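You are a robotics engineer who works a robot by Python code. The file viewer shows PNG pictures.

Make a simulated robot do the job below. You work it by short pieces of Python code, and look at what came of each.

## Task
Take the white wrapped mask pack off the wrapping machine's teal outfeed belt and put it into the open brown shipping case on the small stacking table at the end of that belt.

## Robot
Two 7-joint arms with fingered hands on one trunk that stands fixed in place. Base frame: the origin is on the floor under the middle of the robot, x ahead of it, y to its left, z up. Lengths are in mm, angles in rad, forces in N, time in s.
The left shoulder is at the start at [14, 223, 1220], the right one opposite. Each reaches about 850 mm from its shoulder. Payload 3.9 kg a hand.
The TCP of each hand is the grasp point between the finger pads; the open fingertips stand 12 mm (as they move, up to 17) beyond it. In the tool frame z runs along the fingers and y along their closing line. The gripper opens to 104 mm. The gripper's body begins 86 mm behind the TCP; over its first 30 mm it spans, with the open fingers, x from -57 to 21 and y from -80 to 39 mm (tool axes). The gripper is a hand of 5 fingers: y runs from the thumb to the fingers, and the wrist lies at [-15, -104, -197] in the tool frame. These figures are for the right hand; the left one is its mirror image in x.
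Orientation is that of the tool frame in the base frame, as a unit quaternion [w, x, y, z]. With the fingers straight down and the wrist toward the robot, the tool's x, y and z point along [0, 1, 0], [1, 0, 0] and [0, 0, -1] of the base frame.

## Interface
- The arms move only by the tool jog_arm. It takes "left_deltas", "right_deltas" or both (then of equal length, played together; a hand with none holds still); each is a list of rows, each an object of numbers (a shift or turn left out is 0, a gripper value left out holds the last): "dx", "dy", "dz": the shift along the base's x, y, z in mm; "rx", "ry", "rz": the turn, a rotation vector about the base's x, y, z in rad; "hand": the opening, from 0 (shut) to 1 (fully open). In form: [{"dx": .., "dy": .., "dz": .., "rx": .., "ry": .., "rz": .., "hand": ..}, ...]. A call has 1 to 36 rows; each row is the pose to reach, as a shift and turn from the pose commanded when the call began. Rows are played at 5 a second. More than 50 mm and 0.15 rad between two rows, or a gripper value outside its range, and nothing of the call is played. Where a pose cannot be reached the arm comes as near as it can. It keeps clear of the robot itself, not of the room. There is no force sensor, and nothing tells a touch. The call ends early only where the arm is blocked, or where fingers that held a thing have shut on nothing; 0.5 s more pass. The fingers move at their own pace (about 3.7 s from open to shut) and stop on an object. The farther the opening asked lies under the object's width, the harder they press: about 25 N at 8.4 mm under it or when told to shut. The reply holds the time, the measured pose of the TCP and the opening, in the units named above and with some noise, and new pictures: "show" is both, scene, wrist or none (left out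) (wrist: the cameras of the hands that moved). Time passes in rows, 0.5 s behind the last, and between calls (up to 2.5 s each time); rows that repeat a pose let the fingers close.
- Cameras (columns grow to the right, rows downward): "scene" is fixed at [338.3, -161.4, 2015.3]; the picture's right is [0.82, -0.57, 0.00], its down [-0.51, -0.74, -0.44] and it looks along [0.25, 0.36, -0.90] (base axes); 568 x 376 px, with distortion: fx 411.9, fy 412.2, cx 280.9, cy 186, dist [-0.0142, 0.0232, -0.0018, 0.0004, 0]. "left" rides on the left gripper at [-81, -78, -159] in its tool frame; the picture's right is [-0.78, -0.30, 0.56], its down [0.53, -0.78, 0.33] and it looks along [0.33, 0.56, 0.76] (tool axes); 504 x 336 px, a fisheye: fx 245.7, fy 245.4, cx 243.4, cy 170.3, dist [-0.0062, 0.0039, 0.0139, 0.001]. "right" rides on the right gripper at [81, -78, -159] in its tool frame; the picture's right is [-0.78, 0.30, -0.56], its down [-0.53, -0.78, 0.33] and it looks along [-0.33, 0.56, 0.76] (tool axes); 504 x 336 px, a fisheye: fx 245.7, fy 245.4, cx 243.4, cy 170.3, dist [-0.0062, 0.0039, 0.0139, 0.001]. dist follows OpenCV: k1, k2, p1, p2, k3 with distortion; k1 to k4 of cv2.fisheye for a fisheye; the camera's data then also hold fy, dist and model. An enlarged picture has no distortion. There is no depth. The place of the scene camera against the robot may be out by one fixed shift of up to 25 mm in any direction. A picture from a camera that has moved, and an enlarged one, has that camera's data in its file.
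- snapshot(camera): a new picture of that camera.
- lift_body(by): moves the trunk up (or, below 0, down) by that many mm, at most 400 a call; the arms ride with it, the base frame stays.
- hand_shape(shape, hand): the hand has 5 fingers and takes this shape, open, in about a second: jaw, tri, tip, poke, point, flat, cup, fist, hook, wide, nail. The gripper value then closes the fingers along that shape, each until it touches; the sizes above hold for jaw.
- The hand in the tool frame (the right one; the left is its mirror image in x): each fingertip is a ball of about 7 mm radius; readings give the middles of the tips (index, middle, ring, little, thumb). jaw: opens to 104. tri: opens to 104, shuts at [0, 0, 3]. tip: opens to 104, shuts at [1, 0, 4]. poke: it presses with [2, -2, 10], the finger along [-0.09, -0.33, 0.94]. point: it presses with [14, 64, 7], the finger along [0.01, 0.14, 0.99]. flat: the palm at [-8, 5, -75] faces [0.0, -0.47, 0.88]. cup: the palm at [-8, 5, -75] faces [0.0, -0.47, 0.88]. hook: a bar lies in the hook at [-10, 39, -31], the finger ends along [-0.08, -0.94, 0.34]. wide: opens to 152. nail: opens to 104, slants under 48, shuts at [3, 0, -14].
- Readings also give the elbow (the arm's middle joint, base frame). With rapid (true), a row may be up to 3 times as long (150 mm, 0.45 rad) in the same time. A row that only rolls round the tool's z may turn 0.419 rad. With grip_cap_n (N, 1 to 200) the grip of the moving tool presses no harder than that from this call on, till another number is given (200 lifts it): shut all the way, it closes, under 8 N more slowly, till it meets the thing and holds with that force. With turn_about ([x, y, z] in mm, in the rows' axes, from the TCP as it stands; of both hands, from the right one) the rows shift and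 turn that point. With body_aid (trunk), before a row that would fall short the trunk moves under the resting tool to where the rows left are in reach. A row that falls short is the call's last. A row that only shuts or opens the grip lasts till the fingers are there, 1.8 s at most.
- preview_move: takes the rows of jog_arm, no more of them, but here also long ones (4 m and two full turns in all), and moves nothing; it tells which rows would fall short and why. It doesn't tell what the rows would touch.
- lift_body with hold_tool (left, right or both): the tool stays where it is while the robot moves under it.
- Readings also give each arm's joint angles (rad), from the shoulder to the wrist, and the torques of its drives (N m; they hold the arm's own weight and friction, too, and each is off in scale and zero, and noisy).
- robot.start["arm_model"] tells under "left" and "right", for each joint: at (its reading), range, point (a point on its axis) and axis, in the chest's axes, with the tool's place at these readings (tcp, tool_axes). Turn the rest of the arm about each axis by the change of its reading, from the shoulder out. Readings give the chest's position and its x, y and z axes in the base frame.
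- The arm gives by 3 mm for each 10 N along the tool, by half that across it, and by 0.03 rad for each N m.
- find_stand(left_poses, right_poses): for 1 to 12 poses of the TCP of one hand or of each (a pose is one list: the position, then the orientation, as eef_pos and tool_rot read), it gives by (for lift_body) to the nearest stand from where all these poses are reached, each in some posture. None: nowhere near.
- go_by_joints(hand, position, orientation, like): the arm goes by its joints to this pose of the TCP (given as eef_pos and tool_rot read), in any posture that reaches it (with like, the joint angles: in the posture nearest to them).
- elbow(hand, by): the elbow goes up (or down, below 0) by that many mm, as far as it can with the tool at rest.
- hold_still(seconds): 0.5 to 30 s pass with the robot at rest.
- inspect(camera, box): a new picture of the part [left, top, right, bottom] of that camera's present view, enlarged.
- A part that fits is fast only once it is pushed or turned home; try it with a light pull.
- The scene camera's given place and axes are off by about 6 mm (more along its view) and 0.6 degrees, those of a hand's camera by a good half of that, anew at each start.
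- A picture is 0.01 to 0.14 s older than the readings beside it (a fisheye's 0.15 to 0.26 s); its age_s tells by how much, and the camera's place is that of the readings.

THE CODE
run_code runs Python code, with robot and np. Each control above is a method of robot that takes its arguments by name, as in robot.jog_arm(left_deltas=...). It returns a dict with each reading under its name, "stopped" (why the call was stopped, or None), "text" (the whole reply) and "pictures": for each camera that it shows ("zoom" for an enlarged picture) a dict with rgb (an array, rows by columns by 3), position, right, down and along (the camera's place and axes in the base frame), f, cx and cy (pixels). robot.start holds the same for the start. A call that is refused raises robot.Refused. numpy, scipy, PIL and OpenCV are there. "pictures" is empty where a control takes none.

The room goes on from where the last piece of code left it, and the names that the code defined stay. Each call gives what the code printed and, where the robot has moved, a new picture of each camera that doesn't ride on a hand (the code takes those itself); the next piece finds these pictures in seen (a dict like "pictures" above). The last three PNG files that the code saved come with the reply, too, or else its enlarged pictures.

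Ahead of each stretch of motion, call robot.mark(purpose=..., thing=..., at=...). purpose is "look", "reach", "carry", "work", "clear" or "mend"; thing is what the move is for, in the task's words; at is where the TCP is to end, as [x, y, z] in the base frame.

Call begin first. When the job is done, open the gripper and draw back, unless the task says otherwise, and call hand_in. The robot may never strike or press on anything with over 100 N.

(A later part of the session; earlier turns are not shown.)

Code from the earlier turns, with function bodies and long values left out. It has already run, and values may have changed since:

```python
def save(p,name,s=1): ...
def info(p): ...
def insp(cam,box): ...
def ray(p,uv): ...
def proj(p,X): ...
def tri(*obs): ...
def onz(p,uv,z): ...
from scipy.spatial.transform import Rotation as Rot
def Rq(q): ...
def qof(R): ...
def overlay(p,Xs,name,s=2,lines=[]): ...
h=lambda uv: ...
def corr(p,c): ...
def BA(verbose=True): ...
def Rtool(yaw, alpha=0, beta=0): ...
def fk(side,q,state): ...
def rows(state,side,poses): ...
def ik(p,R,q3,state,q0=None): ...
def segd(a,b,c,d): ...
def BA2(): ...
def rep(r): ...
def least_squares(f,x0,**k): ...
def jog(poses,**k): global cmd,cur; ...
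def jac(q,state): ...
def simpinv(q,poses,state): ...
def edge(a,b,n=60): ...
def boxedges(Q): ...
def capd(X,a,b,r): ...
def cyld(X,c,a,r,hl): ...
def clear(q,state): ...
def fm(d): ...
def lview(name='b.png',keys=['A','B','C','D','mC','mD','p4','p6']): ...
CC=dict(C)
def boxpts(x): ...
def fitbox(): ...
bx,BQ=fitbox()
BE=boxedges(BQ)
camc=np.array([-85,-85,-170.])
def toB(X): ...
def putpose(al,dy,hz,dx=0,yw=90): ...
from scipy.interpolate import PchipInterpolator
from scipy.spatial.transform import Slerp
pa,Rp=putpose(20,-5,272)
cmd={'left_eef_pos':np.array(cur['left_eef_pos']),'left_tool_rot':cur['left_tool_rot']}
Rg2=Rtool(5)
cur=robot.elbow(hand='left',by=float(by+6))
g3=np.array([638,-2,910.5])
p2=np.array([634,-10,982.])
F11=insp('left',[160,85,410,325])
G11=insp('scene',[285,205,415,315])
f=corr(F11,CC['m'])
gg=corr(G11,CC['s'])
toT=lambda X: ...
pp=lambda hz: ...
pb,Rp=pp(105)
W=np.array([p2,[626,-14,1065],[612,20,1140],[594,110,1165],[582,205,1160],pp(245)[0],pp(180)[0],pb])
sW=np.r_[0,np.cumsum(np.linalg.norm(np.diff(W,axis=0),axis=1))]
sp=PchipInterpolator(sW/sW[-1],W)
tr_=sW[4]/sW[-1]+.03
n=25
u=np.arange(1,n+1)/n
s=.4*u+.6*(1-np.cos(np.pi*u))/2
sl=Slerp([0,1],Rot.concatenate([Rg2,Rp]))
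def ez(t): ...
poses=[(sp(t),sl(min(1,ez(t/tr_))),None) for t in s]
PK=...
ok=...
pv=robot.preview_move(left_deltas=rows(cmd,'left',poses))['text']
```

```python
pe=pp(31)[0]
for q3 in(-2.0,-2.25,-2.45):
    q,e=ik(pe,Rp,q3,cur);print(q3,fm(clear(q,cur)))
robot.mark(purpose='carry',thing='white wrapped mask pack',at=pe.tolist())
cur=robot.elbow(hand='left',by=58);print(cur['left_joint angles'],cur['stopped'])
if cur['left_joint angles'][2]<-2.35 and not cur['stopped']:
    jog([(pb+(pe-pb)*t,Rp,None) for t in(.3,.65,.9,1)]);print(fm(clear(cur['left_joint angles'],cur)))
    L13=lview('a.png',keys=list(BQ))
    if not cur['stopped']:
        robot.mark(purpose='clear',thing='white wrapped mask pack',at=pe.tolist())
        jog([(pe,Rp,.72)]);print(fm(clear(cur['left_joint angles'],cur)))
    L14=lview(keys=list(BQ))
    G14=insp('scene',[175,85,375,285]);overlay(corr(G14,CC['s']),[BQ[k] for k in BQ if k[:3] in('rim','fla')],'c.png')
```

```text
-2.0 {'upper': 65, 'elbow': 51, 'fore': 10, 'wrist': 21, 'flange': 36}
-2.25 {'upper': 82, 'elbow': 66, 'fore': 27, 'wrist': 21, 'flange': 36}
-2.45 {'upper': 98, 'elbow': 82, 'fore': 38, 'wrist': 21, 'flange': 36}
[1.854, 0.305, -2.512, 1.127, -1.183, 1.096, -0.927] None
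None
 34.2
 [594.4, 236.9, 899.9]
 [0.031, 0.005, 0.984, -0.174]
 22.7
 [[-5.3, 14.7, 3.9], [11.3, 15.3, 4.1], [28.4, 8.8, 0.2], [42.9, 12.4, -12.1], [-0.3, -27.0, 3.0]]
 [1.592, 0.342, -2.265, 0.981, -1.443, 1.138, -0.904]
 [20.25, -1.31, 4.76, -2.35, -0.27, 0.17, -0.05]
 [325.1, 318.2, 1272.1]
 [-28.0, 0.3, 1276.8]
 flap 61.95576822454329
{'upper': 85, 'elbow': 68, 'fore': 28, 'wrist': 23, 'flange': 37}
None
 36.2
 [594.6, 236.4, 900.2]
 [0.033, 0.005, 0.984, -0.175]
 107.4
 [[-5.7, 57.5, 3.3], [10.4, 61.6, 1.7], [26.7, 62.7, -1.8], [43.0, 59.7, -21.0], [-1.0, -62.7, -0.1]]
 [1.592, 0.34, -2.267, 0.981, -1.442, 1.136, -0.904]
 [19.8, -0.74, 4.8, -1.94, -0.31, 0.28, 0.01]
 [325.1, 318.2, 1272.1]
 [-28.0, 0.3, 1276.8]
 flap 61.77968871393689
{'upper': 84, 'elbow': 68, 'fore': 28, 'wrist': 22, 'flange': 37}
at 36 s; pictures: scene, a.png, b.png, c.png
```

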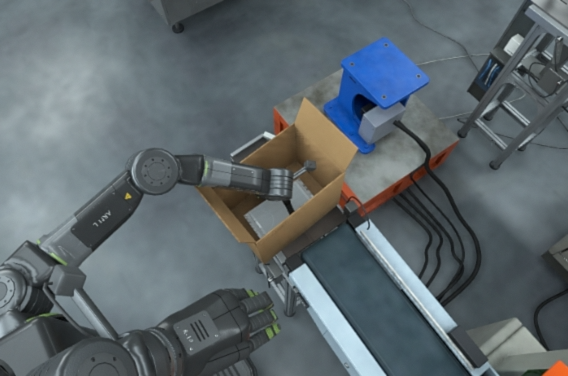

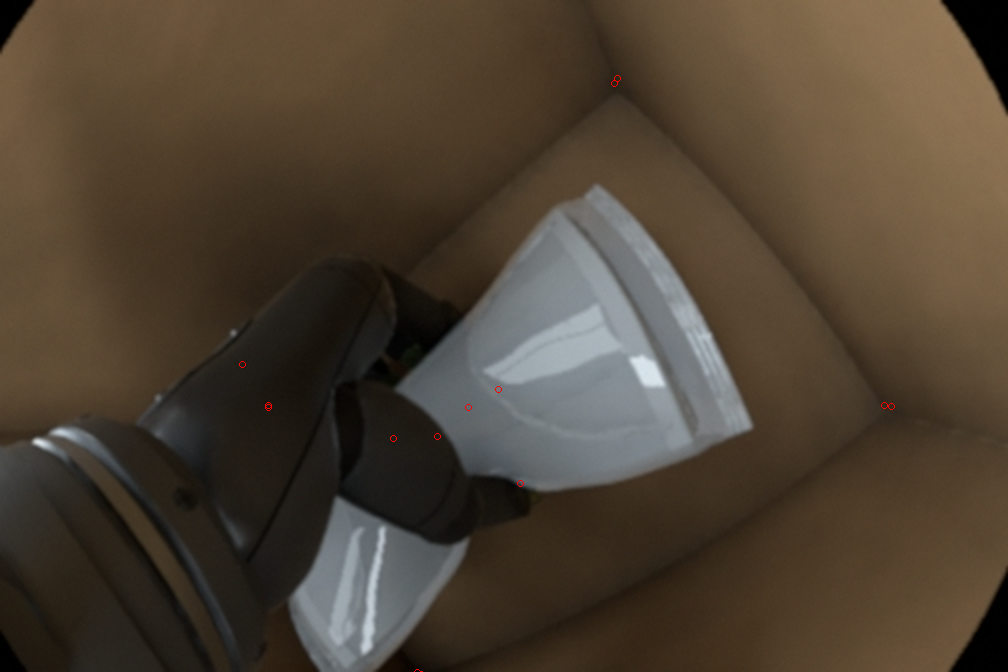

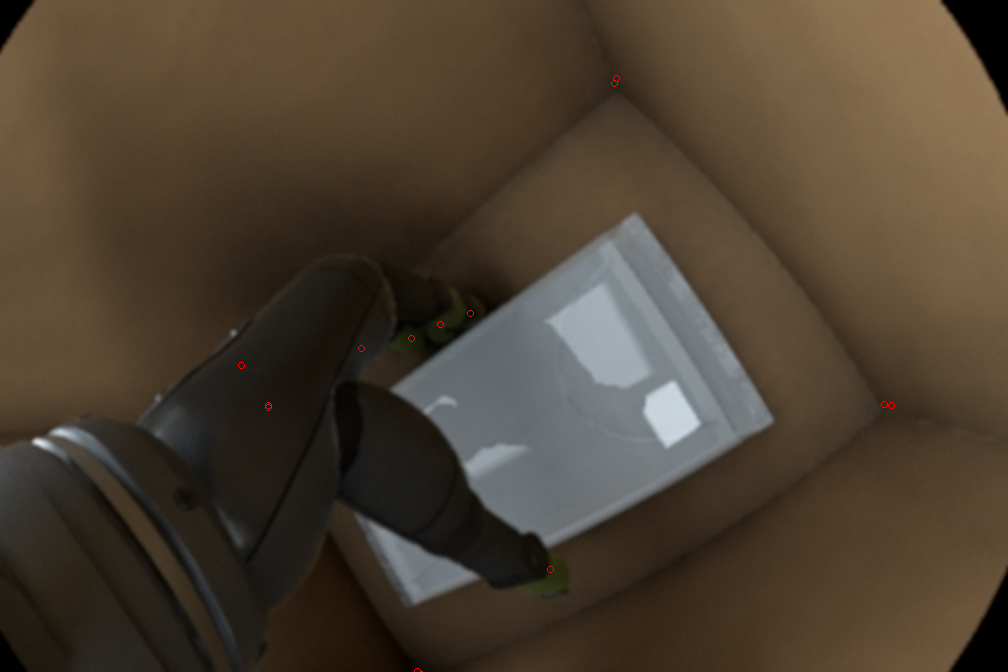

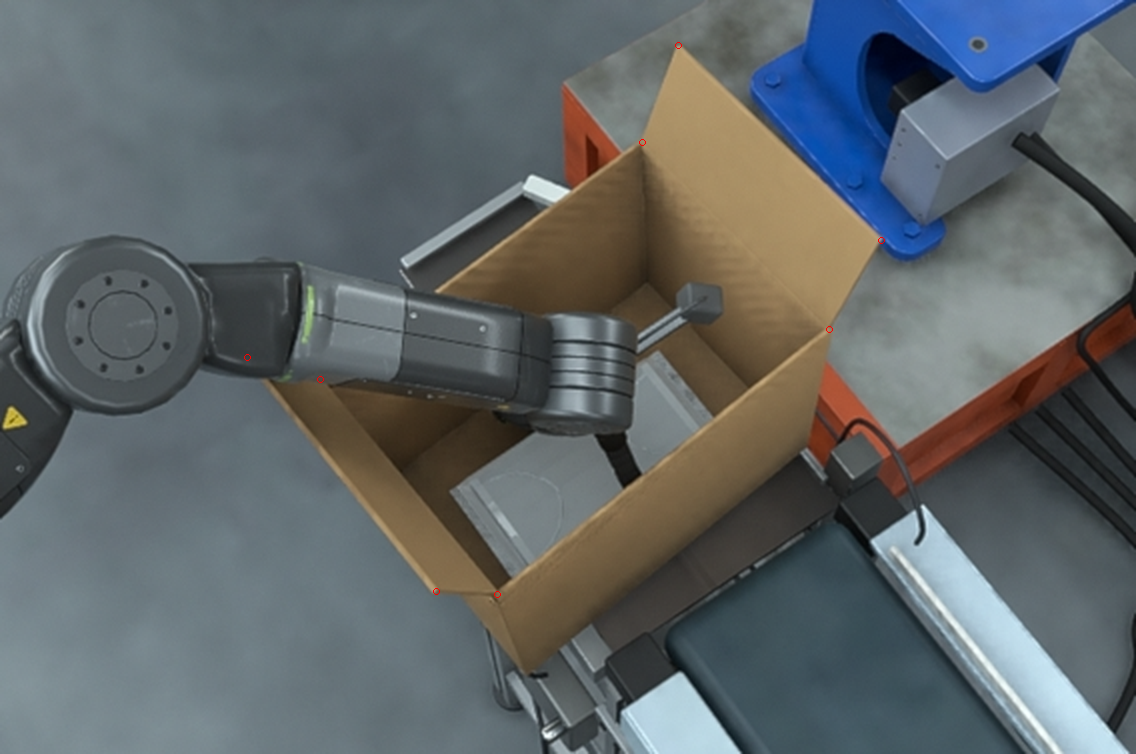

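```python
poses=[(putpose(20,-4 if hz<60 else -7,hz,dx=4-max(0,hz-280)*.25,yw=85)[0],Rp,None) for hz in(45,70,102,140,180,222,264,305,343,372,388)]
pv=robot.preview_move(left_deltas=rows(cmd,'left',poses))['text'];print(pv)
if 'every row is in reach' in pv:
    robot.mark(purpose='clear',thing='open brown shipping case',at=poses[-1][0].tolist())
    jog(poses)
L15=lview(keys=list(BQ))
G15=insp('scene',[175,85,375,285]);overlay(corr(G15,CC['s']),[BQ[k] for k in BQ if k[:3] in('rim','fla')],'c.png')
```

```text
every row is in reach
left fingertips at the last pose, as now bent (base frame): [[552.0, 285.0, 1233.0], [535.0, 289.0, 1232.0], [519.0, 291.0, 1234.0], [502.0, 295.0, 1252.0], [544.0, 173.0, 1277.0]]
None
 38.9
 [545.8, 229.5, 1254.6]
 [0.033, 0.005, 0.984, -0.175]
 107.1
 [[-5.7, 57.5, 3.3], [10.4, 61.6, 1.7], [26.7, 62.7, -1.8], [43.0, 59.7, -21.0], [0.3, -61.6, 0.1]]
 [2.222, 0.466, -2.094, 1.201, -1.253, 1.724, -0.993]
 [16.63, -3.13, 5.78, -2.81, -0.38, 0.25, -0.03]
 [253.3, 356.2, 1452.5]
 [-28.5, 0.3, 1276.8]
 flap 307.8245291085819
at 39 s; pictures: scene, b.png, c.png
```

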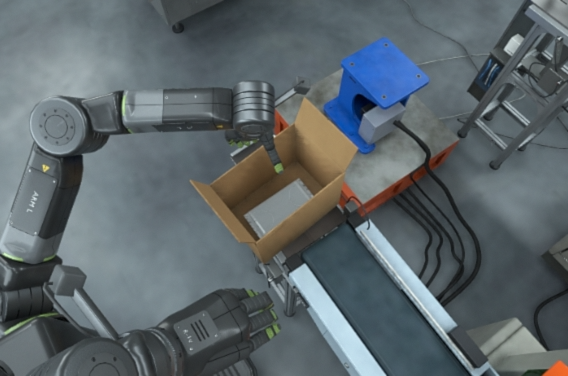

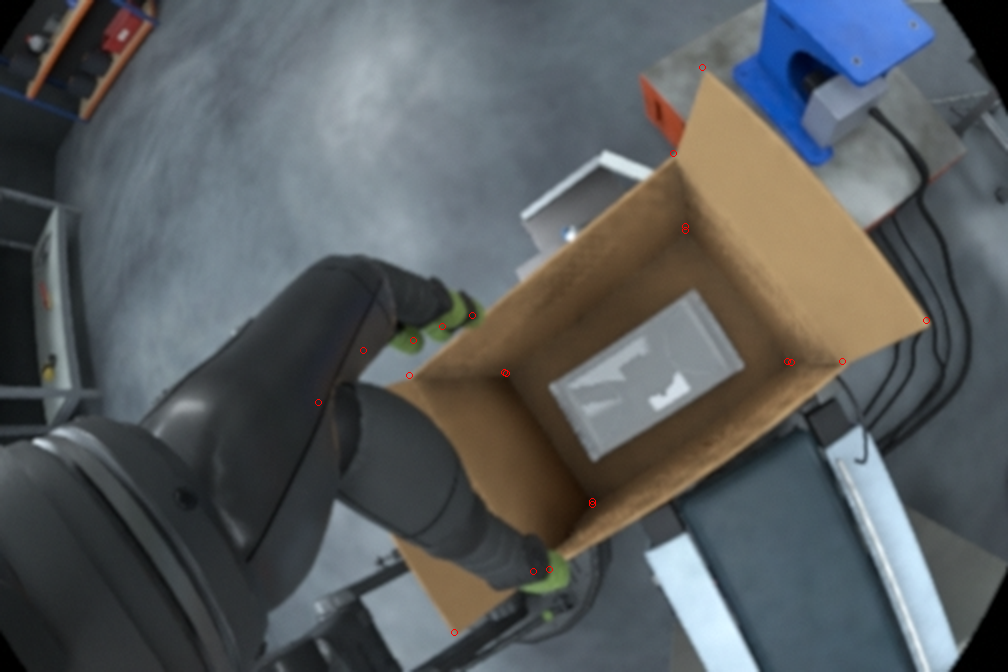

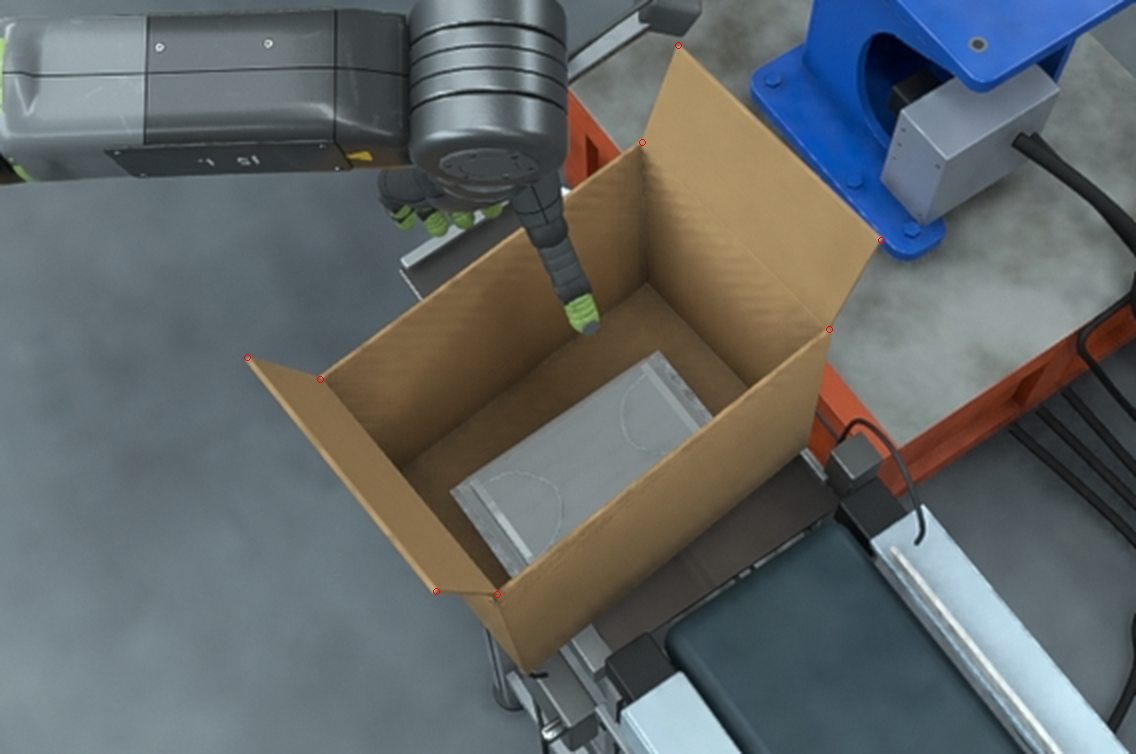

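Request:
hand_in()

```text
Handed in.
```

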